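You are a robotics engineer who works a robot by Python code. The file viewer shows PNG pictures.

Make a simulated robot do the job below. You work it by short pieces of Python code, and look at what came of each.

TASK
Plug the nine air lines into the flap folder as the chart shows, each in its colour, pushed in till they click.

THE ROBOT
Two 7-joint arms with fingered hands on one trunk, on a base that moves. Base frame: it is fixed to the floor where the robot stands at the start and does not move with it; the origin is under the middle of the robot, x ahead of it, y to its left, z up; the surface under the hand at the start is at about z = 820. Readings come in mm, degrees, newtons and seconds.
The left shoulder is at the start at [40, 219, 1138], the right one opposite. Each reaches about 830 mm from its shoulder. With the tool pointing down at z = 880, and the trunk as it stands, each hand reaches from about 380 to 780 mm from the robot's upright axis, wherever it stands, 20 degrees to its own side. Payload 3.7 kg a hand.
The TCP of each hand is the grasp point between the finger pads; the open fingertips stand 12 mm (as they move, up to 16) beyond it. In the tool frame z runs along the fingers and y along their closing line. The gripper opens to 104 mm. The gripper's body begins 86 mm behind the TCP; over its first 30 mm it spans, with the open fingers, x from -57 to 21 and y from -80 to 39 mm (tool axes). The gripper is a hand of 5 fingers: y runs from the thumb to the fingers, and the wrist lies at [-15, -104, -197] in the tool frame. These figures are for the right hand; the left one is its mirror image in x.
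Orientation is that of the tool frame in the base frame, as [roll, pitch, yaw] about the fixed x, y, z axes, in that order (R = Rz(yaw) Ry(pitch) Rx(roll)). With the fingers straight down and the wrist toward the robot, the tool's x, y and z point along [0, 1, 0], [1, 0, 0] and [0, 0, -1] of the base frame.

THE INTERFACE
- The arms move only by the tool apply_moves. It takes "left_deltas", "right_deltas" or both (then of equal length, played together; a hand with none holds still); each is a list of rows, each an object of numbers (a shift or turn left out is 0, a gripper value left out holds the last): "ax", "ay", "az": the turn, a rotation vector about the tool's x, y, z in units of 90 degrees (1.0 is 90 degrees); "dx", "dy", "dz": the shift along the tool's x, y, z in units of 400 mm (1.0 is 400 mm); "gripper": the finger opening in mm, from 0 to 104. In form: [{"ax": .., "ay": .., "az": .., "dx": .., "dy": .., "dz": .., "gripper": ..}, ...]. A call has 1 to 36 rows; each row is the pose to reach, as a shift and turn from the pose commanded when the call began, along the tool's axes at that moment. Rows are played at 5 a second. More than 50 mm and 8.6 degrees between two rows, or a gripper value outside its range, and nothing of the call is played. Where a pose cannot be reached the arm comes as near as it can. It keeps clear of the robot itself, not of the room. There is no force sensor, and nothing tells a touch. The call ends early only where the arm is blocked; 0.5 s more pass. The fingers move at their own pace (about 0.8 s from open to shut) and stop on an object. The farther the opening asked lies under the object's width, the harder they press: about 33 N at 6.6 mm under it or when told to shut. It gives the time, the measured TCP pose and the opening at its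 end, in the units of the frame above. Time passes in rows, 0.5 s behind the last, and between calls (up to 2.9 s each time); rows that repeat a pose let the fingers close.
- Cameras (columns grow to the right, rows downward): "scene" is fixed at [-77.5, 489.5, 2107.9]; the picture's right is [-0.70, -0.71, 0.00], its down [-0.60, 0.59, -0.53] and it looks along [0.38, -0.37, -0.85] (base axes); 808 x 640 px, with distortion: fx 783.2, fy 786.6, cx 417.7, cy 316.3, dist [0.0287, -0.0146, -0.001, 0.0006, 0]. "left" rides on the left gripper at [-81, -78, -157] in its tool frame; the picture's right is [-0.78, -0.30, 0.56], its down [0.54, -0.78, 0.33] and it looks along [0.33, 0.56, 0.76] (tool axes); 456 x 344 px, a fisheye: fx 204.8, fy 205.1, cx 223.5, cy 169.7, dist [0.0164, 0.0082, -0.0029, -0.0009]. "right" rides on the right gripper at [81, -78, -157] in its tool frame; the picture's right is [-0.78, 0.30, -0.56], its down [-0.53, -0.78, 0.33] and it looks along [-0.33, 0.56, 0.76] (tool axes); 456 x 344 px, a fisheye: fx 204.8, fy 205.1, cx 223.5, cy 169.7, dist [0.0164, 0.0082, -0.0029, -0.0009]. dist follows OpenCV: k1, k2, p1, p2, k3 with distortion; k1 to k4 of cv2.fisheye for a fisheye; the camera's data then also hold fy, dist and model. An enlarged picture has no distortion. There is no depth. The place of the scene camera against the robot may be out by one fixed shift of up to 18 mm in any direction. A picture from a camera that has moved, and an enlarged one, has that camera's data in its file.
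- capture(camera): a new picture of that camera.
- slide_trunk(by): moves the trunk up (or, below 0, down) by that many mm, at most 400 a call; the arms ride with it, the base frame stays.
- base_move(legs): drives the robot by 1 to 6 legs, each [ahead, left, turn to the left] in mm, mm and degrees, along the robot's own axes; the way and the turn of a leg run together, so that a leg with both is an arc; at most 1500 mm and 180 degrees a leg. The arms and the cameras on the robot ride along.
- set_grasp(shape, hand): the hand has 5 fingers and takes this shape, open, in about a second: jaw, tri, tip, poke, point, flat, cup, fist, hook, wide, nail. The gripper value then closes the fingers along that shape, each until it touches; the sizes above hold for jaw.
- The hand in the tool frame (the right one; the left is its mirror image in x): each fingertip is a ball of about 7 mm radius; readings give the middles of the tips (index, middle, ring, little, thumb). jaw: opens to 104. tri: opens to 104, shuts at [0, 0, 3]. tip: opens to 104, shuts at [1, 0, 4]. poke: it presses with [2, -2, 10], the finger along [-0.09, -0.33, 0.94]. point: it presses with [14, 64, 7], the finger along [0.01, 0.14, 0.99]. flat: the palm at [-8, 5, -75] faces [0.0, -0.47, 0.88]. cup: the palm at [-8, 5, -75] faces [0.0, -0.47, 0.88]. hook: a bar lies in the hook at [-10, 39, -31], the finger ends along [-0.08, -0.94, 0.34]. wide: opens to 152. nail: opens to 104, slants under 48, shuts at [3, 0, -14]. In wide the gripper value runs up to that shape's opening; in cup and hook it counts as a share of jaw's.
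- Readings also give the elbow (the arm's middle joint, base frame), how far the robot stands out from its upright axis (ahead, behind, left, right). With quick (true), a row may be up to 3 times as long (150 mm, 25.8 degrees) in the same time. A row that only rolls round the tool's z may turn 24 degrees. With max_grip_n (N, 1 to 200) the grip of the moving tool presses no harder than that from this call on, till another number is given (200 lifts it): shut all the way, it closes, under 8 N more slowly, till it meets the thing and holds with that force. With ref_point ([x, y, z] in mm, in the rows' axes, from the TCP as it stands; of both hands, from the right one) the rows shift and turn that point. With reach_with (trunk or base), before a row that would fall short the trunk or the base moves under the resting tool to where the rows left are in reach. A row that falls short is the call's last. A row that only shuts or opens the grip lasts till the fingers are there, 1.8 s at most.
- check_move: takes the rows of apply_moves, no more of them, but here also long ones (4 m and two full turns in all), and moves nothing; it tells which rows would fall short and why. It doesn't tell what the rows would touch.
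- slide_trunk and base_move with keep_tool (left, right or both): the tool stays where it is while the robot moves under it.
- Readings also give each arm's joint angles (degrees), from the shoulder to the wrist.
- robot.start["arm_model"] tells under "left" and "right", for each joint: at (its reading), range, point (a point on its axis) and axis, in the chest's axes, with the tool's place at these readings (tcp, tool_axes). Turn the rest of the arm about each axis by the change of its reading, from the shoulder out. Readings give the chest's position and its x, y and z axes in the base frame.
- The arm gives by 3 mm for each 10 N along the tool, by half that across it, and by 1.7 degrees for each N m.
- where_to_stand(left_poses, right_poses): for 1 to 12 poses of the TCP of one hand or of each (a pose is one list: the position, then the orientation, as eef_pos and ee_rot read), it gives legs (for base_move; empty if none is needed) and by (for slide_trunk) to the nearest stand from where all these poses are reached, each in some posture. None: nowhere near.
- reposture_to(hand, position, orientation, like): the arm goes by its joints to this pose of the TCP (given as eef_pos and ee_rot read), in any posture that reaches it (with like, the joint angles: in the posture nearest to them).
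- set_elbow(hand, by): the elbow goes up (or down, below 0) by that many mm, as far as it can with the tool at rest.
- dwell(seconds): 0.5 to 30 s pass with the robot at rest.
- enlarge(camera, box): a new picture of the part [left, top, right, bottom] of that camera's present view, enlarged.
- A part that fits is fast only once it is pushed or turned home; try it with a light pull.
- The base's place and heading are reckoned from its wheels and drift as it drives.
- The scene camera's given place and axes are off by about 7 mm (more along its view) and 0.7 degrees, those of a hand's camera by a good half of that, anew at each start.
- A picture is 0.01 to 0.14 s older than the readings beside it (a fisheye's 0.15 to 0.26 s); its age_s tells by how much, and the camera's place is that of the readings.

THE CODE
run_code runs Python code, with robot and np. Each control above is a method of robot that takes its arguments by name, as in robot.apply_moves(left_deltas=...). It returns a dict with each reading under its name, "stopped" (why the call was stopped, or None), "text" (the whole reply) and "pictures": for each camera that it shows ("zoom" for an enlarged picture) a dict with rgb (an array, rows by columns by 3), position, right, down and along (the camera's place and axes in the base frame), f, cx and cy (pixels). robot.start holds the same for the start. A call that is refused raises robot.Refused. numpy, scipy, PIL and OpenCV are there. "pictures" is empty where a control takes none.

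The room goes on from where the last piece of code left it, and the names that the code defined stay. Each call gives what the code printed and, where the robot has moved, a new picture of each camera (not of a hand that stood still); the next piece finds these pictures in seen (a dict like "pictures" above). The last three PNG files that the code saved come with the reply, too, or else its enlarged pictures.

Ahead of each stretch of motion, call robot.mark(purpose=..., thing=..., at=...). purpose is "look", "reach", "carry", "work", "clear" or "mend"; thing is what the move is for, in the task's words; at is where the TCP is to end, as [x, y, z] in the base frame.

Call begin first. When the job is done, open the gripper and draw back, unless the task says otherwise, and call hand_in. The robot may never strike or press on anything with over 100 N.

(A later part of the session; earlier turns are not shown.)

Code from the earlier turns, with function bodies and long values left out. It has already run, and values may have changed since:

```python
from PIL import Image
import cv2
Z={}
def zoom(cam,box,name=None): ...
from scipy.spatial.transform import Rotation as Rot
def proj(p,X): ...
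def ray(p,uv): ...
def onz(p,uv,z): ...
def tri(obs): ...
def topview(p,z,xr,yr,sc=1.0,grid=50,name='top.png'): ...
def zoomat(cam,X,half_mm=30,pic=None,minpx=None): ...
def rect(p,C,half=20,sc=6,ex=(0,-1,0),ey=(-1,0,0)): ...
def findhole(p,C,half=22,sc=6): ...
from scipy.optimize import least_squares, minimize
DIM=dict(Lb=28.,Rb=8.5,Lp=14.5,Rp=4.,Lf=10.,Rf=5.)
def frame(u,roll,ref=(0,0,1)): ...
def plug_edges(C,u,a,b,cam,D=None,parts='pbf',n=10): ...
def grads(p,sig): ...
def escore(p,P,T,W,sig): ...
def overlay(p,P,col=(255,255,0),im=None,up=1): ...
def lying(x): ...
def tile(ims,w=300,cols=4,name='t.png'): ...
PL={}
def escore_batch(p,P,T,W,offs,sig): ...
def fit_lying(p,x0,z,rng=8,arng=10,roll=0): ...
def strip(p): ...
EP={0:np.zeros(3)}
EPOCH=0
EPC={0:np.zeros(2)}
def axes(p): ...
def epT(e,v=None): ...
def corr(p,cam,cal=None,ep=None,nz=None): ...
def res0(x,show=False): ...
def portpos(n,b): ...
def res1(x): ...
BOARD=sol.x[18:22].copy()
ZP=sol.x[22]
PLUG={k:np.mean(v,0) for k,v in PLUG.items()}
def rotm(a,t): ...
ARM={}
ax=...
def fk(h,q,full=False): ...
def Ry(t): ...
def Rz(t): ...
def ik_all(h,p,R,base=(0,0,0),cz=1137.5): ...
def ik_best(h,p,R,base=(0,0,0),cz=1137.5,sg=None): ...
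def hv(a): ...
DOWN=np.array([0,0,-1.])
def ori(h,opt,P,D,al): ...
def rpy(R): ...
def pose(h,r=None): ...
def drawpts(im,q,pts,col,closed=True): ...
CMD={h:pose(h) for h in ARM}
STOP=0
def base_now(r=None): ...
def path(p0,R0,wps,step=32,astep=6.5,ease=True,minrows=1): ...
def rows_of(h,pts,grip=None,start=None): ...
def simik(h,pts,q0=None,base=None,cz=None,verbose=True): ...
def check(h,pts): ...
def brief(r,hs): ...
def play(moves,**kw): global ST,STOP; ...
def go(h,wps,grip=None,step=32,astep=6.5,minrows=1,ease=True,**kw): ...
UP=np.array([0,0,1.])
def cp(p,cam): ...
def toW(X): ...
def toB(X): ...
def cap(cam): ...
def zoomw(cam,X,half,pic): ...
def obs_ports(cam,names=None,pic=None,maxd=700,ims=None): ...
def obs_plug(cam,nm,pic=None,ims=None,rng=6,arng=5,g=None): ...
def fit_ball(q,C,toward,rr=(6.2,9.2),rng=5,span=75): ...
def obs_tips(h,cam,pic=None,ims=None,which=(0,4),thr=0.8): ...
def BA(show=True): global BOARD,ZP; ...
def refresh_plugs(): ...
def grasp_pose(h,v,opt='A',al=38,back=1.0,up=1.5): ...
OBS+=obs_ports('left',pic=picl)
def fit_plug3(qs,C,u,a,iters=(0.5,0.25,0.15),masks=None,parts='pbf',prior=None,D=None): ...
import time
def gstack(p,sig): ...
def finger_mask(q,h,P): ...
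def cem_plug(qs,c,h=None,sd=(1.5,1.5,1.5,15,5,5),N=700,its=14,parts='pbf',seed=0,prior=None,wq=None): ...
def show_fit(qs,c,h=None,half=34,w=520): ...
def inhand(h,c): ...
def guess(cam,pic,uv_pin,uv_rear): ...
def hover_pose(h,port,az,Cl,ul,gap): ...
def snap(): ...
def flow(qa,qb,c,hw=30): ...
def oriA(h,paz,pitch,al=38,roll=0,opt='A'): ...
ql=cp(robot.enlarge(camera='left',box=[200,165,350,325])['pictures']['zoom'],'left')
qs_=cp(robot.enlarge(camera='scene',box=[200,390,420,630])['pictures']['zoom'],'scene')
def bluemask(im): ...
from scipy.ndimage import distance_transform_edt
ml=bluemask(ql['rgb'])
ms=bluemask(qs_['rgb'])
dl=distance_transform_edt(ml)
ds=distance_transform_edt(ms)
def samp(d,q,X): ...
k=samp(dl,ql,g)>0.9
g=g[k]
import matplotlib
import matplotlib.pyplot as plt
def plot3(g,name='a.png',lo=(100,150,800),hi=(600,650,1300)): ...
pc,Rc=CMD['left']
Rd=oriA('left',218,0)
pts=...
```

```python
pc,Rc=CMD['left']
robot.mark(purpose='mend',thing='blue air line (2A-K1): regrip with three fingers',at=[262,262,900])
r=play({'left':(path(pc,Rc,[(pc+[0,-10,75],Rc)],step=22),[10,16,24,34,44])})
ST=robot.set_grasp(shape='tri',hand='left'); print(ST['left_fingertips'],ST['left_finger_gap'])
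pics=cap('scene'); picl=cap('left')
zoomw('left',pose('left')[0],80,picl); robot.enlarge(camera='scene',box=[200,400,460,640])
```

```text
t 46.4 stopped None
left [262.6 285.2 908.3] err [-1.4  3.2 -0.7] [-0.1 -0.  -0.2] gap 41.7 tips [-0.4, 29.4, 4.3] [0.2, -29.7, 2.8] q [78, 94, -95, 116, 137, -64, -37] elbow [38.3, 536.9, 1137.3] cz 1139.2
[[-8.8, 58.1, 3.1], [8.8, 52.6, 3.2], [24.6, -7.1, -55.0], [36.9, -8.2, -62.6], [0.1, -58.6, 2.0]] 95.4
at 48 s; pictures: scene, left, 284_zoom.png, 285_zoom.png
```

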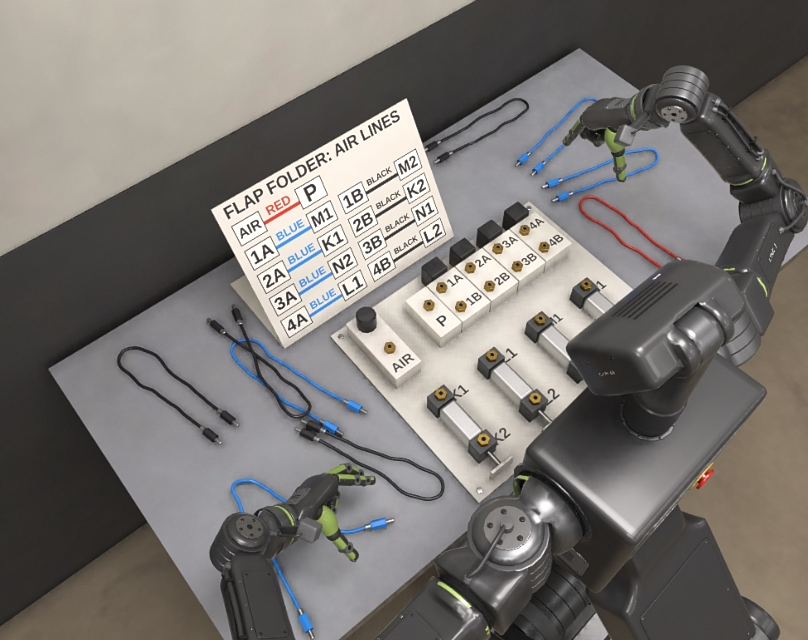

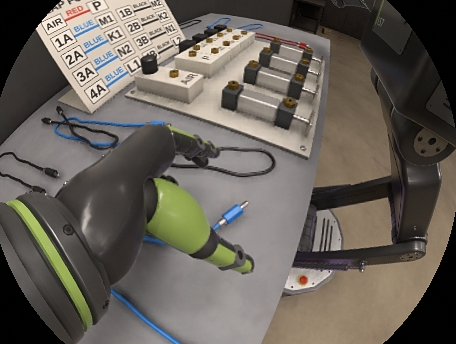

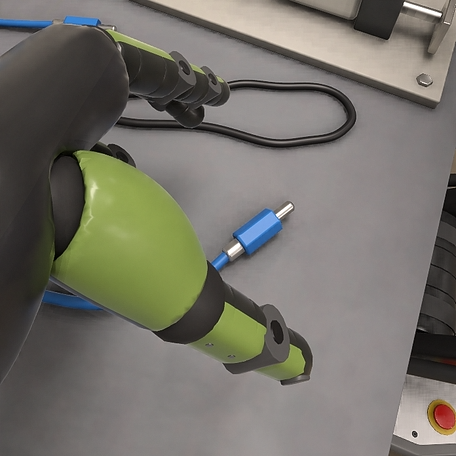

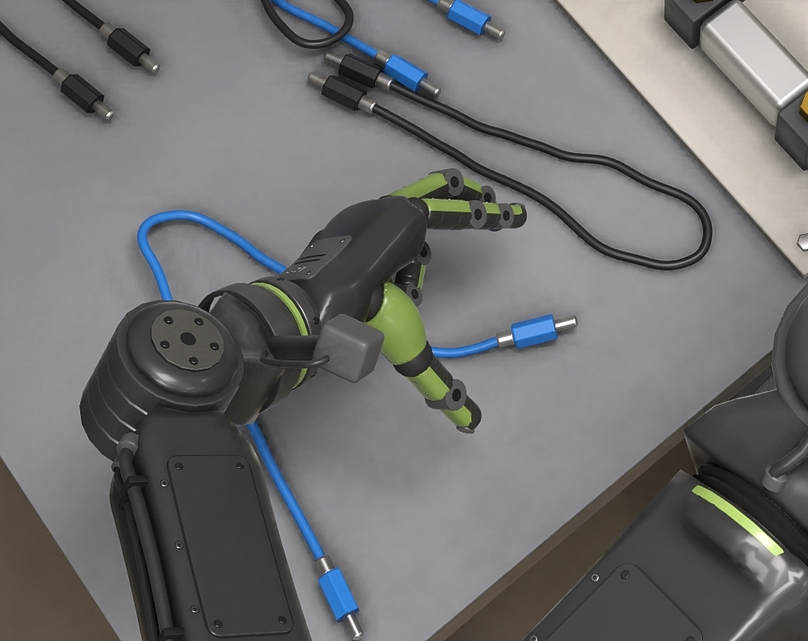

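```python
pT,RT=pose('left'); qn=cp(cap('left'),'left'); Acam=RT.T@axes(qn); ocam=RT.T@(qn['position']-pT); print(Acam.round(3),ocam.round(1))
R40=axes(ql)@Acam.T; p40=ql['position']-R40@ocam; print(p40.round(1),rpy(R40).round(1))
res=[]
for ang in(-60,-80,-100):
  for yy in(0,0.3):
    for roll in(0,30):
        u=R40@np.array([-np.cos(np.radians(ang)),yy,np.sin(np.radians(ang))])
        res.append(cem_plug([ql],(p40+R40@[-4,2,2],)+frame(u,np.radians(roll),R40[:,1]),None,seed=1,N=400,sd=(2,2,2,12,8,8),parts='pb'))
res.sort(key=lambda r:-r[1])
for c,s,sd in res[:5]: print(round(s,3),(R40.T@(c[0]-p40)).round(1),(R40.T@c[1]).round(3),'world u',c[1].round(3))
tile(show_fit([ql],res[0][0],None,w=600),600,1)
```

```text
[[-0.778  0.536  0.329]
 [-0.302 -0.777  0.552]
 [ 0.551  0.33   0.766]] [ -80.9  -79.9 -153.8]
[ 391.8  344.2 1161.6] [179.9  25.9  32. ]
0.799 [-6.9  5.9  2.8] [-0.326 -0.214 -0.921] world u [-0.022  0.24   0.97 ]
0.798 [-7.   5.8  2.6] [-0.326 -0.214 -0.92 ] world u [-0.022  0.24   0.97 ]
0.798 [-6.8  6.   3. ] [-0.327 -0.215 -0.92 ] world u [-0.023  0.24   0.97 ]
0.796 [-7.7  4.9  1.2] [-0.329 -0.215 -0.92 ] world u [-0.025  0.239  0.971]
0.754 [-10.6  -0.9  -1.1] [-0.231  0.059 -0.971] world u [0.215 0.066 0.974]
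at 48 s; pictures: t.png
```

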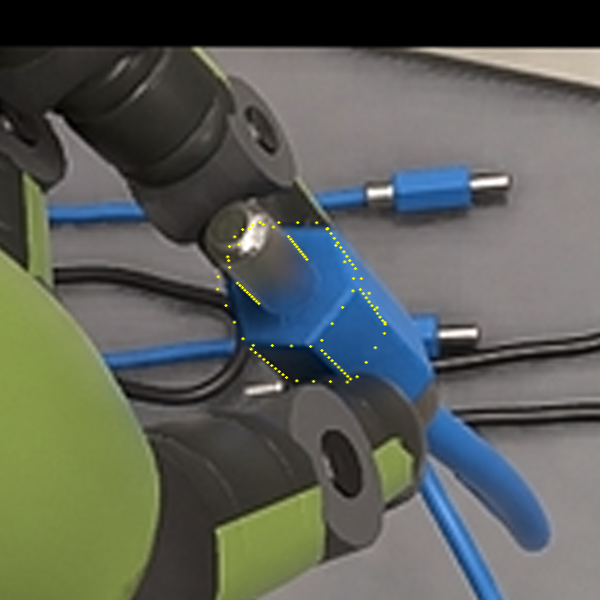

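```python
pics=cap('scene'); picl=cap('left'); ims=[]
PLUG['bLBa']=guess('scene',pics,(394,520),(364,528)); PLUG['bLBb']=guess('scene',pics,(313,638),(303,608))
def meas_lying(nm,cams,ims=None,rng=6,arng=10):
    xs=[]
    for cam in cams:
        o=obs_plug(cam,nm,None,ims,rng=rng,arng=arng)
        if o and o['sc']>0.5: PLUG[nm]=o['x'].copy(); xs.append(o['x']); rng=3; arng=5
    return xs
xs=meas_lying('bLBa',('scene','left'),ims); PLUG['bLBa']=np.mean(xs,0); meas_lying('bLBb',('scene',),ims)
tile(ims,400,3)
def tri_pose(h,v,al=24,s0=-1.5,press=0.0,opt='A'):
    """three-tip grasp: hand tilted by al along the plug, rolled so that thumb and rear finger both meet the table"""
    P=hv(v[2]); sx=1 if h=='right' else -1; k=1 if opt=='A' else -1
    rear=np.array([-8.8*sx*k,13,4.2]); front=np.array([8.8*sx*k,13,4.2]); th=np.array([0,-14,2.9]); R0=ori(h,opt,P,DOWN,al); best=None
    for rho in np.arange(-20,20,0.25):
        R=Rot.from_rotvec(P*np.radians(rho)).as_matrix()@R0; e=abs(((R@th)[2]-8.2)-((R@rear)[2]-7))
        if best is None or e<best[0]: best=(e,rho,R)
    R=best[2]; mid=R@((th+0.5*(rear+front))/2+[0,0.5,0]); p=np.array([v[0],v[1],0])+s0*P-mid*[1,1,0]; p[2]=ZP-(R@rear)[2]-press
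    Re,t=epT(EPOCH); return toB(p),Re.T@R,best[1]
pg,Rg,rho=tri_pose('left',PLUG['bLBa']); print(pg,rho)
pts=path(*CMD['left'],[(pg+30*UP,Rg)],step=22); simik('left',pts)
```

```text
bLBa scene [ 253.   258.1 -119. ] 0.59
bLBa left [ 254.5  255.9 -120.3] 0.61
bLBb scene [222.3 440.4 165.4] 0.51
[254.838101   259.75158115 834.73632918] 7.5
left 6 rows; margins [25, 20, 16, 11, 9, 7] maxjump 8 q [  82.  109. -113.  137.  111.  -26.  -23.] elbow [ -47.  527. 1144.]
at 48 s; pictures: t.png
```

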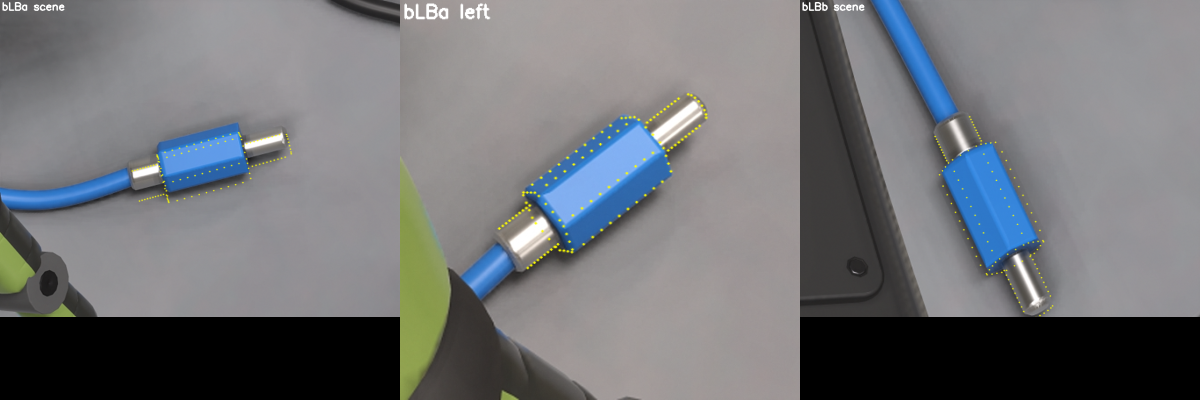

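```python
PLUG['bLBa']=np.array([254.5,255.9,-120.3]); pg,Rg,rho=tri_pose('left',PLUG['bLBa']); pb,Rb_,_=tri_pose('left',[240,380,150]); pb2,Rb2,_=tri_pose('left',[222,440,165])
AZ=[105,120,135,150,165,180,195,210,225,240]
print(AZ)
for b in[(-100,0,-5),(-150,-40,-5),(-200,-60,-5),(-200,-130,-5),(-250,-60,-5),(-150,-120,-5)]:
    print(b,'pick',[int(ik_best('left',p_,R_,b,sg=-1)[0]) for p_,R_ in((pg,Rg),(pb,Rb_),(pb2,Rb2))])
    for n in('K1','2A'):
        print('   ',n,[int(ik_best('left',portpos(n,BOARD)+20*UP,oriA('left',a,90,24,0),b,sg=-1)[0]) for a in AZ])
# size of the hand camera's box
pT,RT=pose('left'); p,q=zoomw('scene',pT+RT@[-81,-78,-157],45,cap('scene')); im=q['rgb'].copy(); qn=cp(cap('left'),'left'); A=axes(qn)
for s in(0,-30):
    drawpts(im,q,[qn['position']+A@[i*15,j*15,s] for i,j in((1,1),(1,-1),(-1,-1),(-1,1))],(255,255,0) if s==0 else (255,0,0))
Image.fromarray(im).save('t.png')
```

```text
[105, 120, 135, 150, 165, 180, 195, 210, 225, 240]
(-100, 0, -5) pick [21, 18, 16]
    K1 [18, 25, 26, 16, 9, 5, 6, 11, 11, 8]
    2A [-99, 19, 33, 35, 33, 27, 18, 8, -5, -99]
(-150, -40, -5) pick [35, 11, 8]
    K1 [15, 22, 30, 26, 17, 12, 10, 13, 13, 12]
    2A [-99, -99, 28, 37, 36, 31, 24, 14, 1, -99]
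(-200, -60, -5) pick [48, -99, -99]
    K1 [10, 18, 25, 38, 28, 21, 18, 20, 20, 14]
    2A [-99, -99, 1, 32, 34, 31, 24, 14, -2, -99]
(-200, -130, -5) pick [45, -99, -99]
    K1 [4, 16, 21, 31, 30, 22, 17, 16, 20, 15]
    2A [-99, -99, 16, 35, 46, 43, 37, 28, 17, 0]
(-250, -60, -5) pick [49, -99, -99]
    K1 [4, 16, 24, 34, 39, 31, 28, 30, 28, 20]
    2A [-99, -99, -99, -99, 25, 24, 17, 4, -99, -99]
(-150, -120, -5) pick [41, 0, -99]
    K1 [11, 17, 23, 30, 20, 12, 7, 7, 12, 9]
    2A [-99, 10, 27, 44, 50, 45, 38, 29, 19, 7]
at 48 s; pictures: t.png
```

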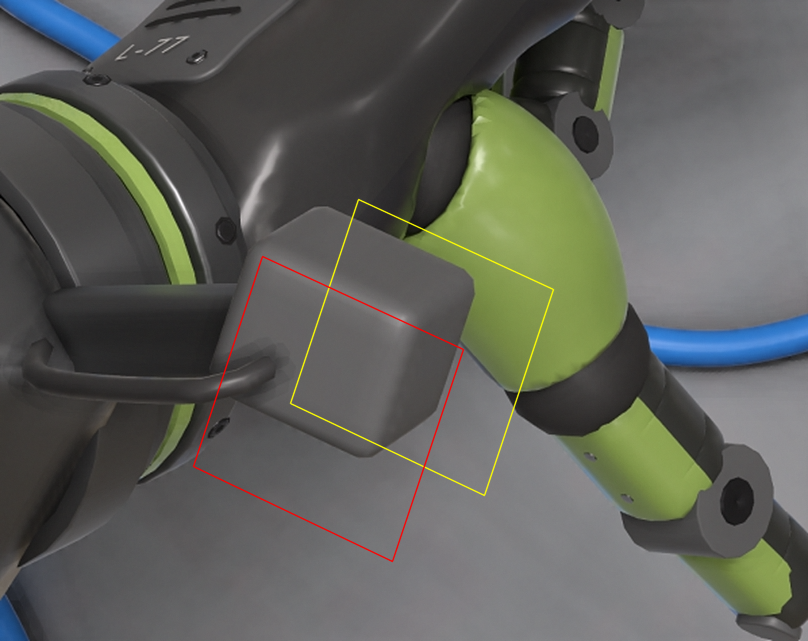

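```python
def relocate(cams=('left','right'),ims=None,maxd=800):
    """find the odometry's drift from the ports"""
    for it in range(2):
        ob=[]
        for c in cams: ob+=obs_ports(c,maxd=maxd,ims=ims if it else None)
        if len(ob)<2: print('few ports',len(ob)); return ob
        def f(v):
            T=epT(EPOCH,v); r=[]
            for o in ob:
                q=corr(o['p'],o['cam'],None,T); r+=list(np.cross(portpos(o['port'],BOARD)-q['position'],ray(q,o['uv']))/0.4)
            return np.r_[r,(v-EP[EPOCH])/[15,15,2]]
        s=least_squares(f,EP[EPOCH],loss='soft_l1'); d=np.abs(s.x-EP[EPOCH]).max(); EP[EPOCH]=s.x
        print('drift',s.x.round(2),'n',[(c,sum(o['cam']==c for o in ob)) for c in cams],'rms',round(0.4*np.sqrt(np.mean(s.fun[:-3]**2)*3),2))
        if d<3: break
    return ob
def drive(target,keep=None,via=()):
    """target: world x, y, heading"""
    global ST,EPOCH,STOP
    b=np.array(ST['robot x, y, heading']); Re,t=epT(EPOCH); w=toW([b[0],b[1],0])[:2]; hd=b[2]+EP[EPOCH][2]; legs=[]
    for g in list(via)+[target]:
        d=np.array(g[:2])-w; dh=g[2]-hd; th=np.radians(dh)
        dl=Rz(-np.radians(hd))[:2,:2]@d
        if abs(th)>1e-4:
            M=np.array([[np.sin(th),np.cos(th)-1],[1-np.cos(th),np.sin(th)]])/th; dl=np.linalg.solve(M,dl)
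        legs.append([float(dl[0]),float(dl[1]),float(dh)]); w=np.array(g[:2],float); hd=g[2]
    r=robot.base_move(legs=legs,**({'keep_tool':keep} if keep else {})); ST=r; STOP+=1
    b=np.array(r['robot x, y, heading']); old=epT(EPOCH); a0=EP[EPOCH][2]; EPOCH+=1; EPC[EPOCH]=b[:2].copy()
    c=np.array([b[0],b[1],0]); EP[EPOCH]=np.array([*((old[0]@c+old[1])-c)[:2],a0])
    for h in ARM: CMD[h]=pose(h)
    print('legs',np.round(legs,1).tolist(),'now',b,'stopped',r['stopped'],'t',r['time'],[ (h,pose(h)[0].round().tolist()) for h in ARM]); return r
robot.mark(purpose='reach',thing='blue air line (2A-K1), first plug',at=pg.round().tolist())
drive((-140,-30,-5),keep='left')
ob=relocate()
```

```text
legs [[-139.3, -34.8, -5.0]] now [-142.   -29.1   -5.3] stopped None t 51.4 [('left', [264.0, 284.0, 908.0]), ('right', [217.0, -458.0, 1095.0])]
drift [-0.48  0.95 -0.22] n [('left', 12), ('right', 14)] rms 0.8
at 51 s; pictures: scene, right, 332_zoom.png, 333_zoom.png, 334_zoom.png
```

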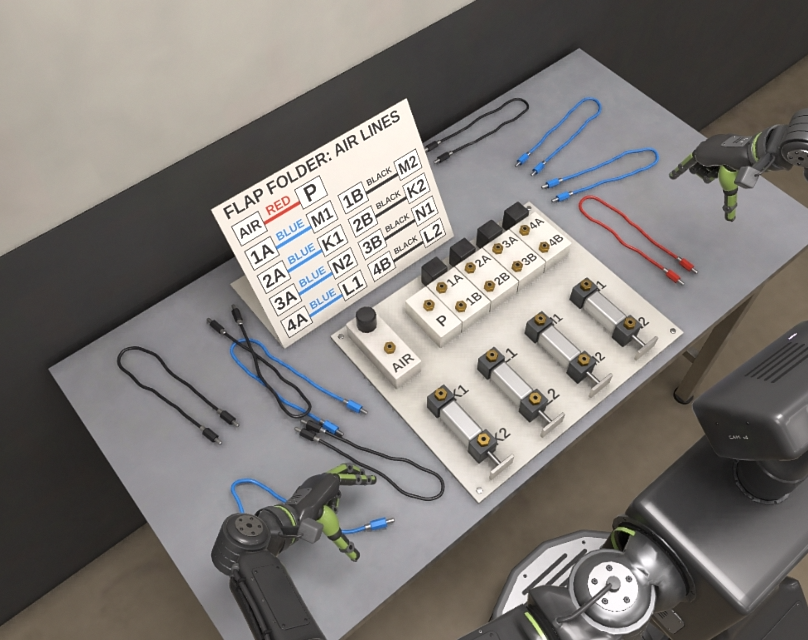

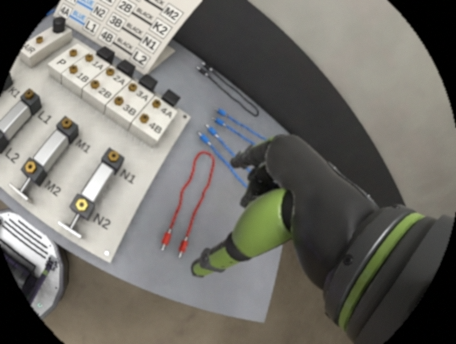

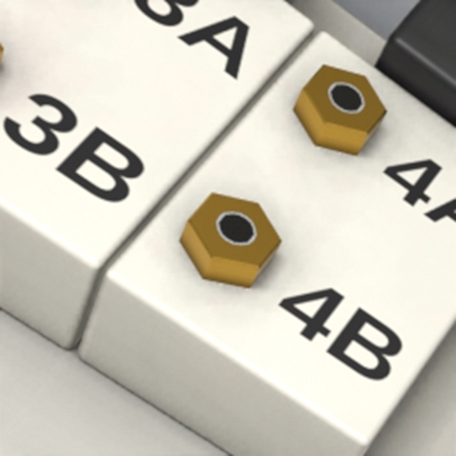

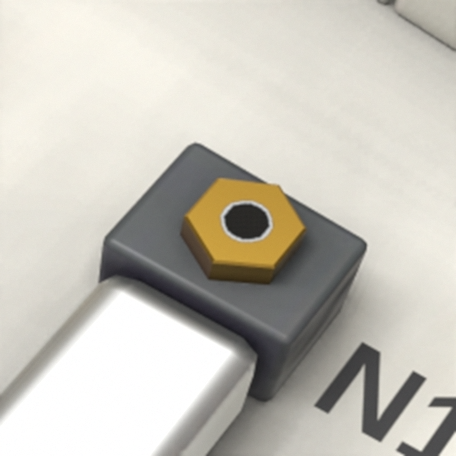

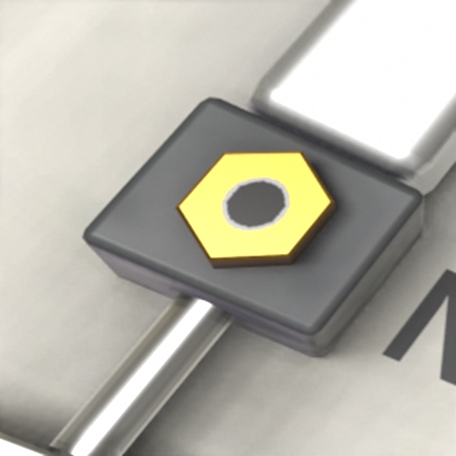

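```python
OBS+=ob+obs_ports('scene',['N2','M2','N1'])
L=BA()
pg,Rg,rho=tri_pose('left',PLUG['bLBa'])
pts=path(*CMD['left'],[(pg+25*UP,Rg)],step=18,astep=5); simik('left',pts)
r=play({'left':(pts,list(np.linspace(85,34,len(pts)-1))+[34])}); print(r['left_fingertips'])
ims=[]; xs=meas_lying('bLBa',('left','scene'),ims,rng=3,arng=5); tile(ims,600,2)
```

```text
cost 35.0 n 462
scene [-0.96 11.68  5.61  0.39 -0.07  0.12] [1.18 0.99 0.66 0.03 0.05 0.05]
left [ 1.39  5.32  2.96 -0.05  0.25  0.14] [0.5  0.61 0.52 0.04 0.05 0.06]
right [-0.55 -1.38 -7.4   0.18  0.2   0.06] [0.64 0.61 0.72 0.06 0.06 0.07]
board [ 488.14 -127.45  883.79   -5.1 ] ZP 829.26 [0.55 0.39 0.64 0.06 0.69]
{('left', 0): array([-0.21,  0.5 , -0.14]), ('left', 4): array([ 0.3 , -0.33, -0.27]), ('right', 0): array([ 0.07, -0.31, -0.86])}
noise rms [0.28 0.14 0.23 0.05 0.04 0.05] {1: array([-1.28, -0.69, -0.14])}
left 8 rows; margins [21, 23, 25, 28, 27, 26, 22, 24] maxjump 36 q [ 13.  96. -42. 113. 140. -26. -41.] elbow [ -43.  503. 1162.]
t 53.5 stopped None
left [256.3 258.4 860.8] err [ 0.1 -1.9  0.9] [ 0.1  0.  -0.2] gap 34.5 tips [-8.2, 22.0, 4.5] [-0.4, -24.0, 2.8] q [76, 94, -100, 113, 129, -31, -32] elbow [-53.9, 505.2, 1136.2] cz 1137.6
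[[-8.2, 22.0, 4.5], [8.6, 21.8, 2.9], [25.2, -7.0, -55.7], [35.8, -7.8, -61.7], [-0.4, -24.0, 2.8]]
bLBa left [ 255.9  255.8 -122.6] 0.52
bLBa scene [ 255.5  256.5 -119.8] 0.48
at 53 s; pictures: scene, left, t.png
```

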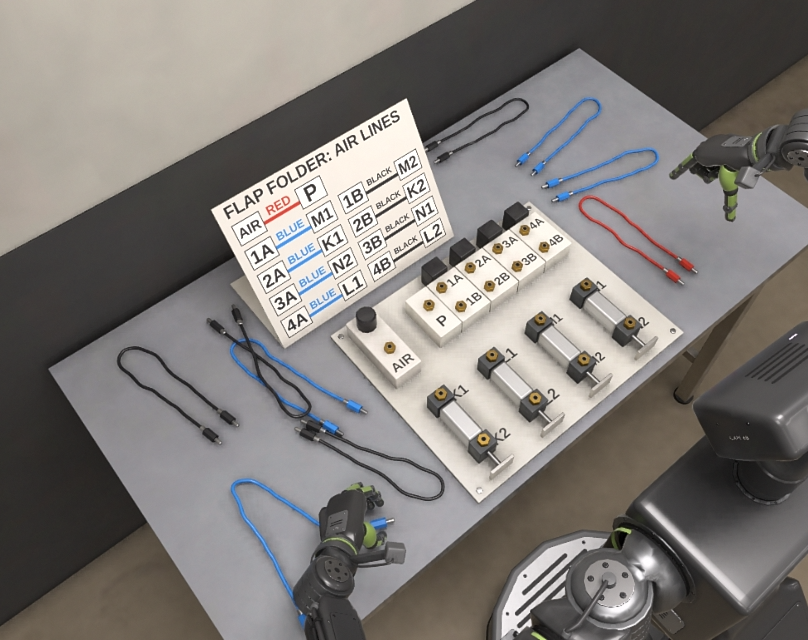

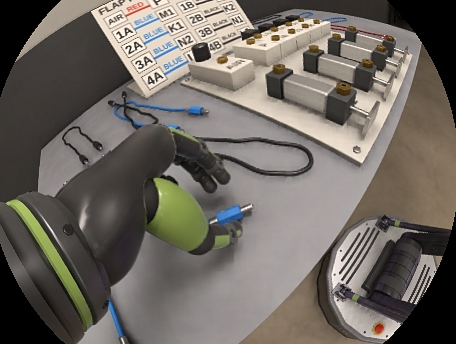

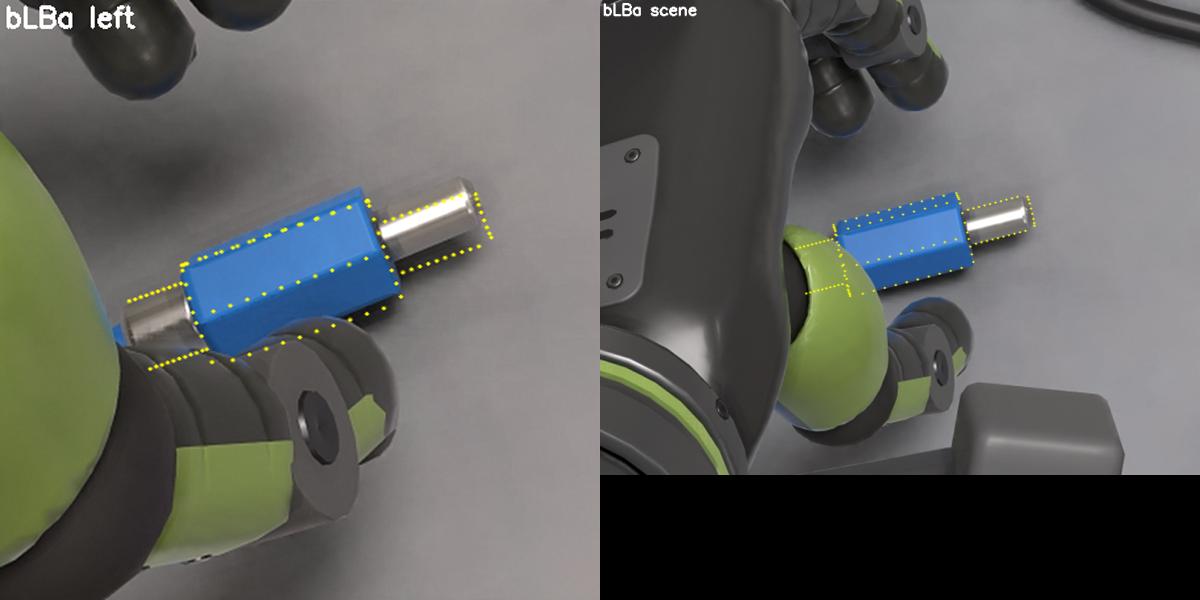

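```python
keys=['Lb','Rb','Lp','Rp','Lf','Rf']; sets=[]
for nm,p in(('bLBa',Z['plugB']),('bLBb',Z['plugB']),('kCa',PL['kCa','scene'][0]),('kCb',PL['kCb','scene'][0]),('bLAa',PL['bLAa','scene'][0]),('bR2b',PL['bR2b','scene'][0])):
    q=corr(p,'scene'); x=PL[nm,'scene'][1]; X=onz(corr(PL[nm,'scene'][0],'scene'),proj(PL[nm,'scene'][0],[x[0],x[1],827])[0],ZP); sets.append([q,np.array([X[0],X[1],x[2]])])
def scD(D,q,x,offs):
    y=np.radians(x[2]); P,T,W=plug_edges(np.array([x[0],x[1],ZP]),*frame([np.cos(y),np.sin(y),0],0),q['position'],D)
    return escore_batch(q,P,T,W,offs,1.0)
g_=np.arange(-.5,.51,.1); offs=np.array([[a,b,0] for a in g_ for b in g_]); D=dict(DIM)
for rep in range(2):
    for k in keys:
        vals=D[k]+np.arange(-1.0,.41,0.1)*(1 if k[0]=='L' else 0.5)
        sc=[np.mean([scD({**D,k:v},q,x,offs).max() for q,x in sets]) for v in vals]; D[k]=round(float(vals[np.argmax(sc)]),2)
    print(D,max(sc))
DIM.update(D)
X=np.array([*PLUG['bLBa'][:2],ZP]); qs=[zoomw(c,X,33,cap(c))[1] for c in('left','scene')]
res=[cem_plug(qs,(X,)+frame(hv(-120)+UP*pt,np.radians(ro)),'left',seed=1,N=500,sd=(1,1,1,8,3,3)) for pt in(0,.12) for ro in(-15,0,15)]
res.sort(key=lambda r:-r[1])
for c,s,sd in res[:4]: print(round(s,3),c[0].round(1),c[1].round(3),c[2].round(2))
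tile(show_fit(qs,res[0][0],'left',w=600),600,2)
```

```text
{'Lb': 25.0, 'Rb': 7.75, 'Lp': 13.0, 'Rp': 3.5, 'Lf': 9.8, 'Rf': 4.6} 0.7092347075410901
{'Lb': 25.2, 'Rb': 7.75, 'Lp': 12.9, 'Rp': 3.5, 'Lf': 9.3, 'Rf': 4.6} 0.7126047063966624
0.683 [251.1 259.  837.6] [-0.508 -0.861  0.039] [ 0.84 -0.51 -0.18]
0.656 [252.8 257.5 830.5] [-0.515 -0.856  0.041] [ 0.84 -0.51 -0.2 ]
0.655 [253.3 257.3 828.6] [-0.497 -0.867  0.037] [ 0.85 -0.49 -0.19]
0.653 [251.7 258.8 837.9] [-0.536 -0.844  0.022] [ 0.84 -0.54 -0.1 ]
at 53 s; pictures: t.png
```

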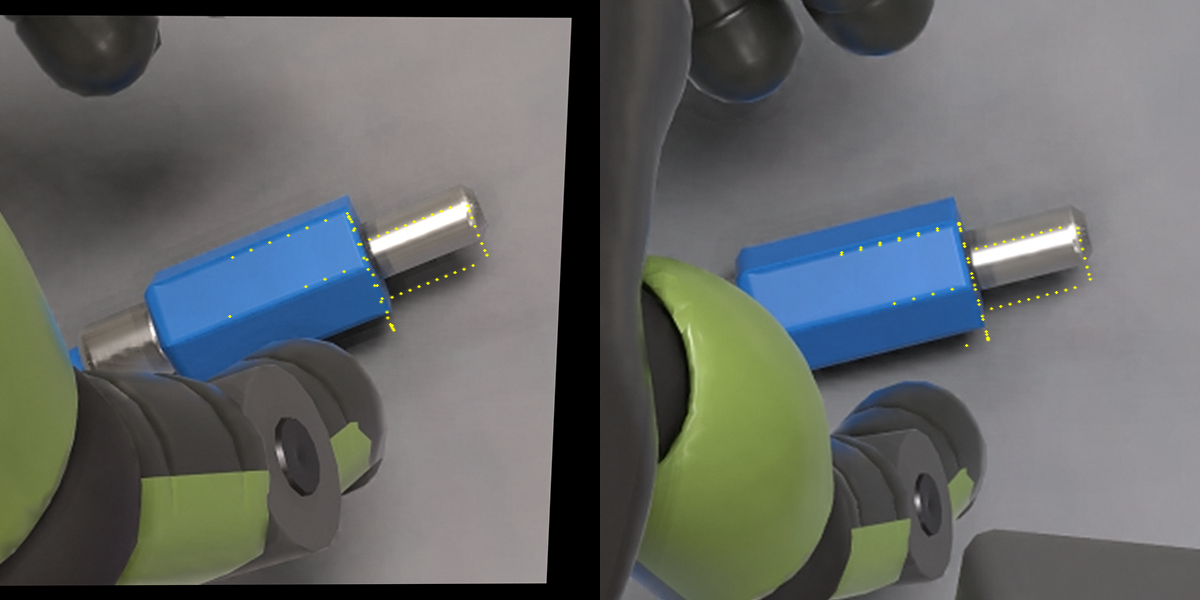

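```python
DIM.update(Lb=26.,Rb=7.8,Lp=13.9,Rp=3.5,Lf=10.,Rf=4.6)
def plug_edges(C,u,a,b,cam,D=None,parts='pbf',n=10,kinds=False):
    D=D or DIM; C=np.array(C,float); P=[];T=[];W=[];K=[]
    def seg(A,B,w,k,n=n):
        for t in np.linspace(0.08,0.92,n): P.append(A+(B-A)*t); T.append((B-A)/np.linalg.norm(B-A)); W.append(w); K.append(k)
    v=cam-C; vu=v@u; vp=v-vu*u; dist=np.linalg.norm(vp); vp/=dist; s=np.cross(u,vp); hb=13.; cot=vu/dist
    def cyl(R,s0,s1,w):
        if s1-s0<1.5: return
        for sg in(1,-1): seg(C+u*s0+sg*R*s,C+u*s1+sg*R*s,w,0)
    hid=lambda R: np.sqrt(max((D['Rb']*0.95)**2-R*R,0))*abs(cot)
    if 'p' in parts:
        cyl(D['Rp'],hb+(hid(D['Rp']) if cot<0 else 0),hb+D['Lp']-1.,1.)
        side=1 if cot<0 else -1; R,s0=(2.55,hb+D['Lp']) if abs(cot)<1 else (3.5,hb+D['Lp']-1)
        for t in np.linspace(-1.1,1.1,7):
            P.append(C+u*s0+R*(side*np.cos(t)*vp+np.sin(t)*s)); T.append(-side*np.sin(t)*vp+np.cos(t)*s); W.append(0.6); K.append(0)
    if 'f' in parts: cyl(D['Rf'],-hb-D['Lf']+1,-hb-(hid(D['Rf']) if cot>0 else 0),0.7)
    if 'b' in parts:
        co=[D['Rb']*(np.cos(k*np.pi/3)*a+np.sin(k*np.pi/3)*b) for k in range(6)]
        vis=[((co[k]+co[(k+1)%6])/2)@(cam-C-(co[k]+co[(k+1)%6])/2)>0 for k in range(6)]
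        for k in range(6):
            if vis[k]!=vis[k-1]: seg(C+co[k]-12.2*u,C+co[k]+hb*u,1.,1,n+4)
            elif vis[k]: seg(C+co[k]-12.2*u,C+co[k]+hb*u,0.5,2,n+4)
            for sg,e,f in((1,hb,1.),(-1,-12.7,0.95)):
                capvis=(cam-C-e*u)@(sg*u)>0
                if vis[k] or capvis: seg(C+f*co[k]+e*u,C+f*co[(k+1)%6]+e*u,1. if vis[k]!=capvis else 0.4,1 if vis[k]!=capvis else 2,4)
    return (np.array(P),np.array(T),np.array(W))+((np.array(K),) if kinds else ())
def colmap(q,col,sig):
    key=('C',col,sig)
    if key not in q:
        f=q['rgb'].astype(np.float32); S=f.sum(2)+30
        if col=='blue': m=np.clip(((f[...,2]-f[...,0])/S-0.08)/0.16,0,1)
        elif col=='red': m=np.clip(((f[...,0]-f[...,1])/S-0.12)/0.16,0,1)
        else: m=np.clip((95-f.mean(2))/55,0,1)
        m=cv2.GaussianBlur(m,(0,0),sig); q[key]=(cv2.Sobel(m,cv2.CV_32F,1,0,ksize=3)*(sig/8*2.5),cv2.Sobel(m,cv2.CV_32F,0,1,ksize=3)*(sig/8*2.5))
    return q[key]
def finger_mask(q,hs,P):
    ok=np.ones(len(P),bool); cam=q['position']; V=P-cam; dist=np.linalg.norm(V,axis=1); V=V/dist[:,None]
    for h in([hs] if isinstance(hs,str) else hs):
        pT,RT=pose(h); sx=1 if h=='right' else -1; t=np.array(ST[h+'_fingertips']); S=[]
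        for f in np.linspace(0,1,8):
            S.append((t[0]+f*np.array([0,22,-30]),7.3+2*f)); S.append((t[4]+f*np.array([2*sx,-20,-38]),8.8+3*f))
            if t[1][2]>-20: S.append((t[1]+f*np.array([0,22,-30]),7.3+2*f))
        S+=[(np.array([8*sx,-28,-55]),17),(np.array([8*sx,-30,-75]),21)]
        for c,r_ in S:
            d=toW(pT+RT@c)-cam; al=V@d; pr=np.linalg.norm(d-al[:,None]*V,axis=1); ok&=~((pr<r_)&(al-np.sqrt(np.maximum(r_**2-pr**2,0))<dist+0.5))
    return ok
def cem_plug(qs,c,h=None,col='blue',sd=(1.5,1.5,1.5,12,5,5),N=500,its=13,parts='pbf',seed=0,prior=None,wq=None,coarse=True):
    rs=np.random.RandomState(seed); C=np.array(c[0],float); A=np.array(c[1:]).T
    cov=np.diag(np.array(sd,float)**2); ppm=[np.linalg.norm(proj(q,C+q['right'])-proj(q,C)) for q in qs]; wq=wq or [1]*len(qs)
    for it in range(its):
        s=[0.9,0.9,0.7,0.5,0.5,0.35,0.35,0.25][it] if it<8 else 0.16
        if not coarse: s=min(s,0.3)
        we=0.3 if (it<5 and coarse) else 1.
        x=rs.multivariate_normal(np.zeros(6),cov,N); x[0]=0
        Rr=A@Rot.from_rotvec(x[:,3:],degrees=True).as_matrix(); Cc=C+x[:,:3]@A.T; tot=0; wt=0
        for q,m,w_ in zip(qs,ppm,wq):
            P,T,W,K=plug_edges(C,*A.T,q['position'],None,parts,n=8,kinds=True)
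            if h: k=finger_mask(q,h,P); P,T,W,K=P[k],T[k],W[k],K[k]
            if len(P)==0: continue
            uv0=proj(q,P); t=proj(q,P+0.1*T)-uv0; t/=np.linalg.norm(t,axis=1)[:,None]+1e-12; nrm=np.stack([-t[:,1],t[:,0]],1)
            nrm*=np.sign(((proj(q,C)-uv0)*nrm).sum(1))[:,None]
            X=((P-C)@A)@Rr.transpose(0,2,1)+Cc[:,None]
            uv=proj(q,X.reshape(-1,3)).reshape(N,-1,2).astype(np.float32); sg=round(max(s*m,0.9),1); gx,gy=gstack(q,sg); U,V=uv[...,0].copy(),uv[...,1].copy()
            g=cv2.remap(gx,U,V,cv2.INTER_LINEAR)*nrm[:,0,None]+cv2.remap(gy,U,V,cv2.INTER_LINEAR)*nrm[:,1,None]
            e=np.tanh(np.linalg.norm(g,axis=2)/np.where(K==2,0.3,0.6))*we
            cx,cy=colmap(q,col,sg); e=e+1.5*(K==1)*(cv2.remap(cx,U,V,cv2.INTER_LINEAR)*nrm[:,0]+cv2.remap(cy,U,V,cv2.INTER_LINEAR)*nrm[:,1])
            tot=tot+w_*(e*W).sum(1); wt+=w_*W.sum()
        sc=tot/wt
        if prior: sc=sc-prior(Cc,Rr)
        el=np.argsort(-sc)[:N//12]; w=np.log(len(el)+.5)-np.log(np.arange(1,len(el)+1)); w/=w.sum(); mu=w@x[el]
        dx=x[el]-mu; cov=0.4*cov+0.6*((dx.T*w)@dx+0.5*np.outer(mu,mu))
        C=C+A@mu[:3]; A=A@Rot.from_rotvec(mu[3:],degrees=True).as_matrix()
    return (C,A[:,0],A[:,1],A[:,2]),float(sc[el[0]]),np.sqrt(np.diag(cov))
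ontable=lambda Cc,Rr:0.02*((Cc[:,2]-ZP)/1.0)**2
t0=time.time()
res=[cem_plug(qs,(X,)+frame(hv(-120)+UP*pt,np.radians(ro)),'left',seed=1,sd=(1.5,1.5,1,8,3,3),prior=ontable) for pt in(0,.12) for ro in(-15,0,15)]
res.sort(key=lambda r:-r[1]); print(time.time()-t0)
for c,s,sd in res[:6]: print(round(s,3),c[0].round(1),c[1].round(3),c[2].round(2))
tile(show_fit(qs,res[0][0],'left',w=600),600,2)
```

```text
2.5493392944335938
0.962 [255.6 256.3 829. ] [-0.512 -0.858  0.043] [ 0.73 -0.46 -0.51]
0.962 [255.6 256.3 829. ] [-0.512 -0.858  0.043] [ 0.76 -0.43  0.49]
0.959 [255.7 256.3 828.8] [-0.514 -0.857  0.042] [ 0.74 -0.47 -0.49]
0.928 [255.6 256.3 828.9] [-0.507 -0.862  0.015] [ 0.75 -0.43  0.5 ]
0.928 [255.6 256.3 829. ] [-0.506 -0.862  0.016] [ 0.74 -0.45 -0.5 ]
0.895 [256.3 255.8 829.8] [-0.493 -0.869  0.038] [ 0.83 -0.49 -0.26]
at 53 s; pictures: t.png
```

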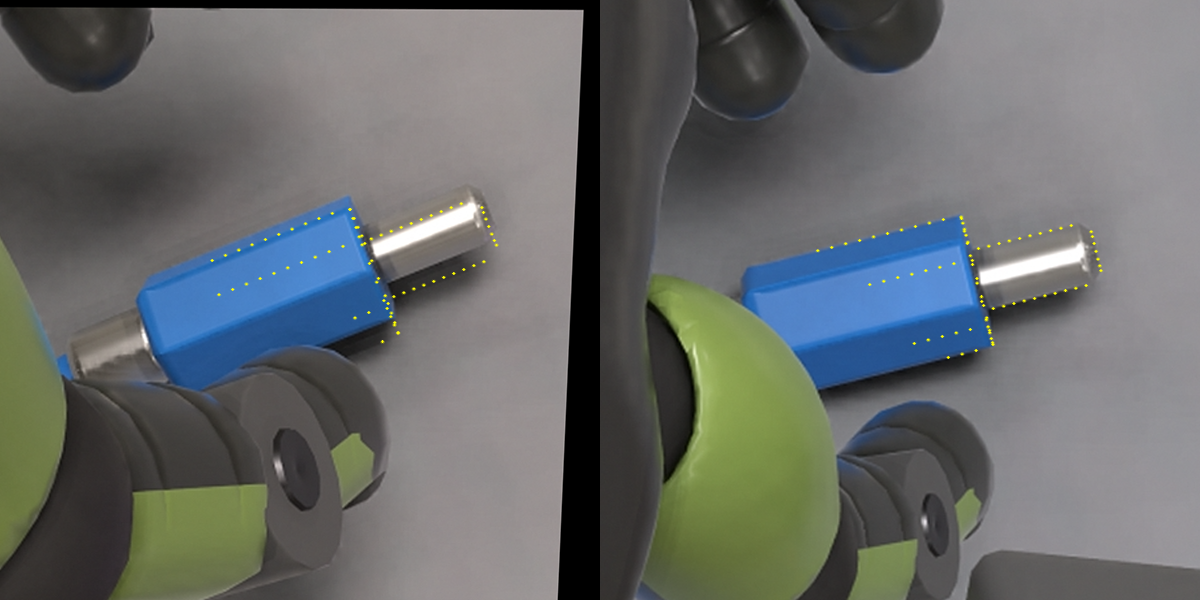

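```python
NZ={}
def cp(p,cam):
    return corr(p,cam,None,epT(EPOCH),NZ.get((cam,tuple(np.round(p['position'],2)),EPOCH)))
def refine_cam(cam,names=None,sdp=0.8,sdr=0.12,maxd=750,extra=()):
    pic=cap(cam); key=(cam,tuple(np.round(pic['position'],2)),EPOCH); NZ.pop(key,None)
    ob=obs_ports(cam,names,pic,maxd)
    if not ob: print(cam,'no ports'); return None
    T=epT(EPOCH)
    def f(v):
        r=[]
        for o in ob:
            q=corr(o['p'],cam,None,T,v); r+=list(np.cross(portpos(o['port'],BOARD)-q['position'],ray(q,o['uv']))/0.12)
        return np.r_[r,v/([sdp]*3+[sdr]*3)]
    s=least_squares(f,np.zeros(6),loss='soft_l1',f_scale=2); NZ[key]=s.x
    print(cam,'pose fix',s.x.round(2),'sd',np.sqrt(np.diag(np.linalg.inv(s.jac.T@s.jac))).round(2),'ports',[o['port'] for o in ob],'rms',round(0.12*np.sqrt(np.mean(s.fun[:-6]**2)*3),2)); return s.x
refine_cam('left'); refine_cam('right')
ims=[]; _=obs_tips('left','scene',None,ims); _=obs_tips('left','left',None,ims)
qs=[zoomw(c,X,33,cap(c))[1] for c in('left','scene')]
for q in qs:
    res=[cem_plug([q],(X,)+frame(hv(-120),np.radians(ro)),'left',seed=1,sd=(1.5,1.5,1,8,3,3),prior=ontable) for ro in(-15,0,15)]
    res.sort(key=lambda r:-r[1]); c,s,sd=res[0]; print(round(s,3),c[0].round(1),c[1].round(3),c[2].round(2)); ims+=show_fit([q],c,'left',w=400)
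tile(ims,400,4)
```

```text
left pose fix [-0.48  0.95 -0.24  0.06  0.06 -0.04] sd [0.26 0.19 0.3  0.04 0.04 0.03] ports ['AIR', 'K1', 'K2', 'L1', 'L2', 'M2'] rms 0.04
right pose fix [-1.    0.98 -0.01 -0.01  0.09  0.13] sd [0.28 0.27 0.28 0.04 0.04 0.02] ports ['P', '1A', '1B', '2A', '2B', 'L1', '3A', '3B', 'M1', 'M2', '4A', '4B', 'N1', 'N2'] rms 0.05
left scene 0 0.96 7.0 [ 0.33  0.67 -0.28]
left scene 4 0.93 8.0 [ 0.89 -4.84  0.55]
left left 0 0.98 7.0 [ 0.41  1.55 -1.2 ]
left left 4 0.81 8.2 [ 1.62 -4.3   0.8 ]
1.186 [256.  256.3 829.2] [-0.515 -0.855  0.064] [ 0.85 -0.5   0.15]
1.278 [255.5 256.4 829.3] [-0.517 -0.854  0.061] [ 0.85 -0.51  0.1 ]
at 53 s; pictures: t.png
```

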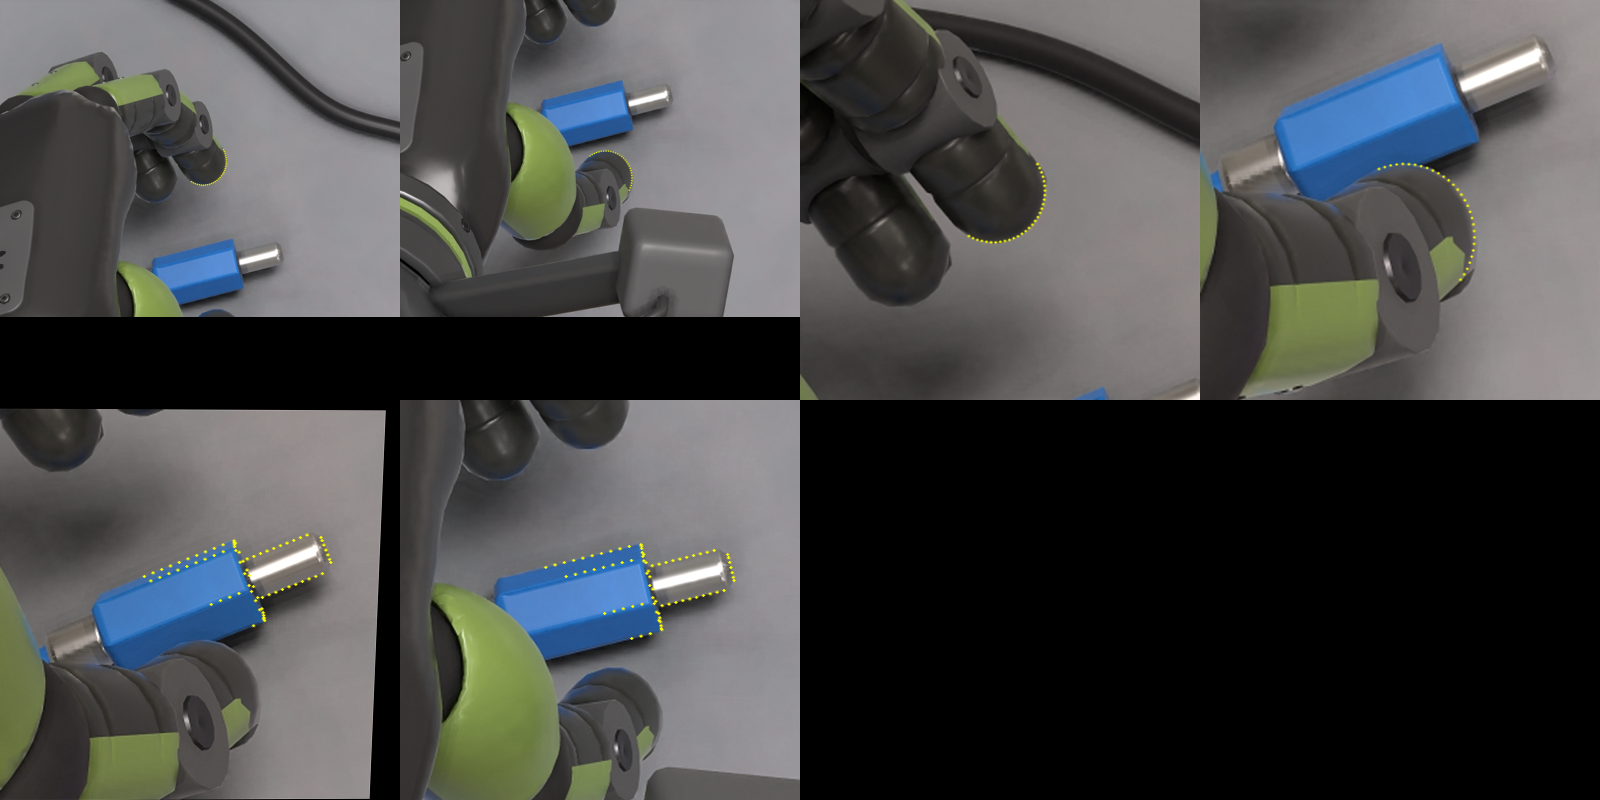

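```python
def true_pose(h):
    pic=cap(h); pT,RT=pose(h); Re,t=epT(EPOCH); q0=corr(pic,h,None,(Re,t)); q1=cp(pic,h)
    dR=axes(q1)@axes(q0).T; return q1['position']+dR@(toW(pT)-q0['position']),dR@Re@RT
def aim(h,pw,Rw,gain=1.):
    pt,Rt=true_pose(h); pc,Rc=CMD[h]; Re,t=epT(EPOCH)
    return pc+Re.T@(pw-pt),Re.T@Rw@Rt.T@Re@Rc
def tri_poseW(h,v,al=24,s0=-1.5,press=0.0):
    P=hv(v[2]); sx=1 if h=='right' else -1
    rear=np.array([-8.6*sx,13,3.0]); front=np.array([8.4*sx,13,4.5]); th=np.array([0,-14,2.8]); R0=ori(h,'A',P,DOWN,al); best=None
    for rho in np.arange(-20,20,0.25):
        R=Rot.from_rotvec(P*np.radians(rho)).as_matrix()@R0; e=abs(((R@th)[2]-8.2)-((R@rear)[2]-7))
        if best is None or e<best[0]: best=(e,rho,R)
    R=best[2]; mid=R@((th+0.5*(rear+front))/2+[0,0.,0]); p=np.array([v[0],v[1],0])+s0*P-mid*[1,1,0]; p[2]=ZP-(R@rear)[2]-press
    return p,R
PLUG['bLBa']=np.array([255.8,256.3,-121.1])
pw,Rw=tri_poseW('left',PLUG['bLBa'],24,-1.0,2.5); pc,Rc=aim('left',pw,Rw); print(pw,pc,true_pose('left')[0])
r=play({'left':([(pc+z*UP,Rc) for z in(20,11,4,0,0,0,0)],[33,31,29,27,24,20,0])},max_grip_n=18)
print(r['left_fingertips'])
for c in('left','scene'): zoomw(c,pw,30,cap(c))
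```

```text
[257.17132647 258.14294064 831.7830412 ] [258.30025236 260.68083489 831.2610286 ] [255.05804486 257.79110138 860.43806109]
t 56.1 stopped None
left [259.8 258.9 833. ] err [ 1.5 -1.8  1.7] [-0.1 -0.5 -0.1] gap 16.5 tips [-9.0, 14.9, 2.2] [-1.6, -8.9, 1.0] q [73, 91, -102, 110, 131, -29, -36] elbow [-40.6, 501.5, 1130.8] cz 1137.6
[[-9.0, 14.9, 2.2], [8.9, 14.7, 3.1], [24.5, -7.0, -61.6], [35.9, -8.2, -67.4], [-1.6, -8.9, 1.0]]
at 56 s; pictures: scene, left, 397_zoom.png, 399_zoom.png
```

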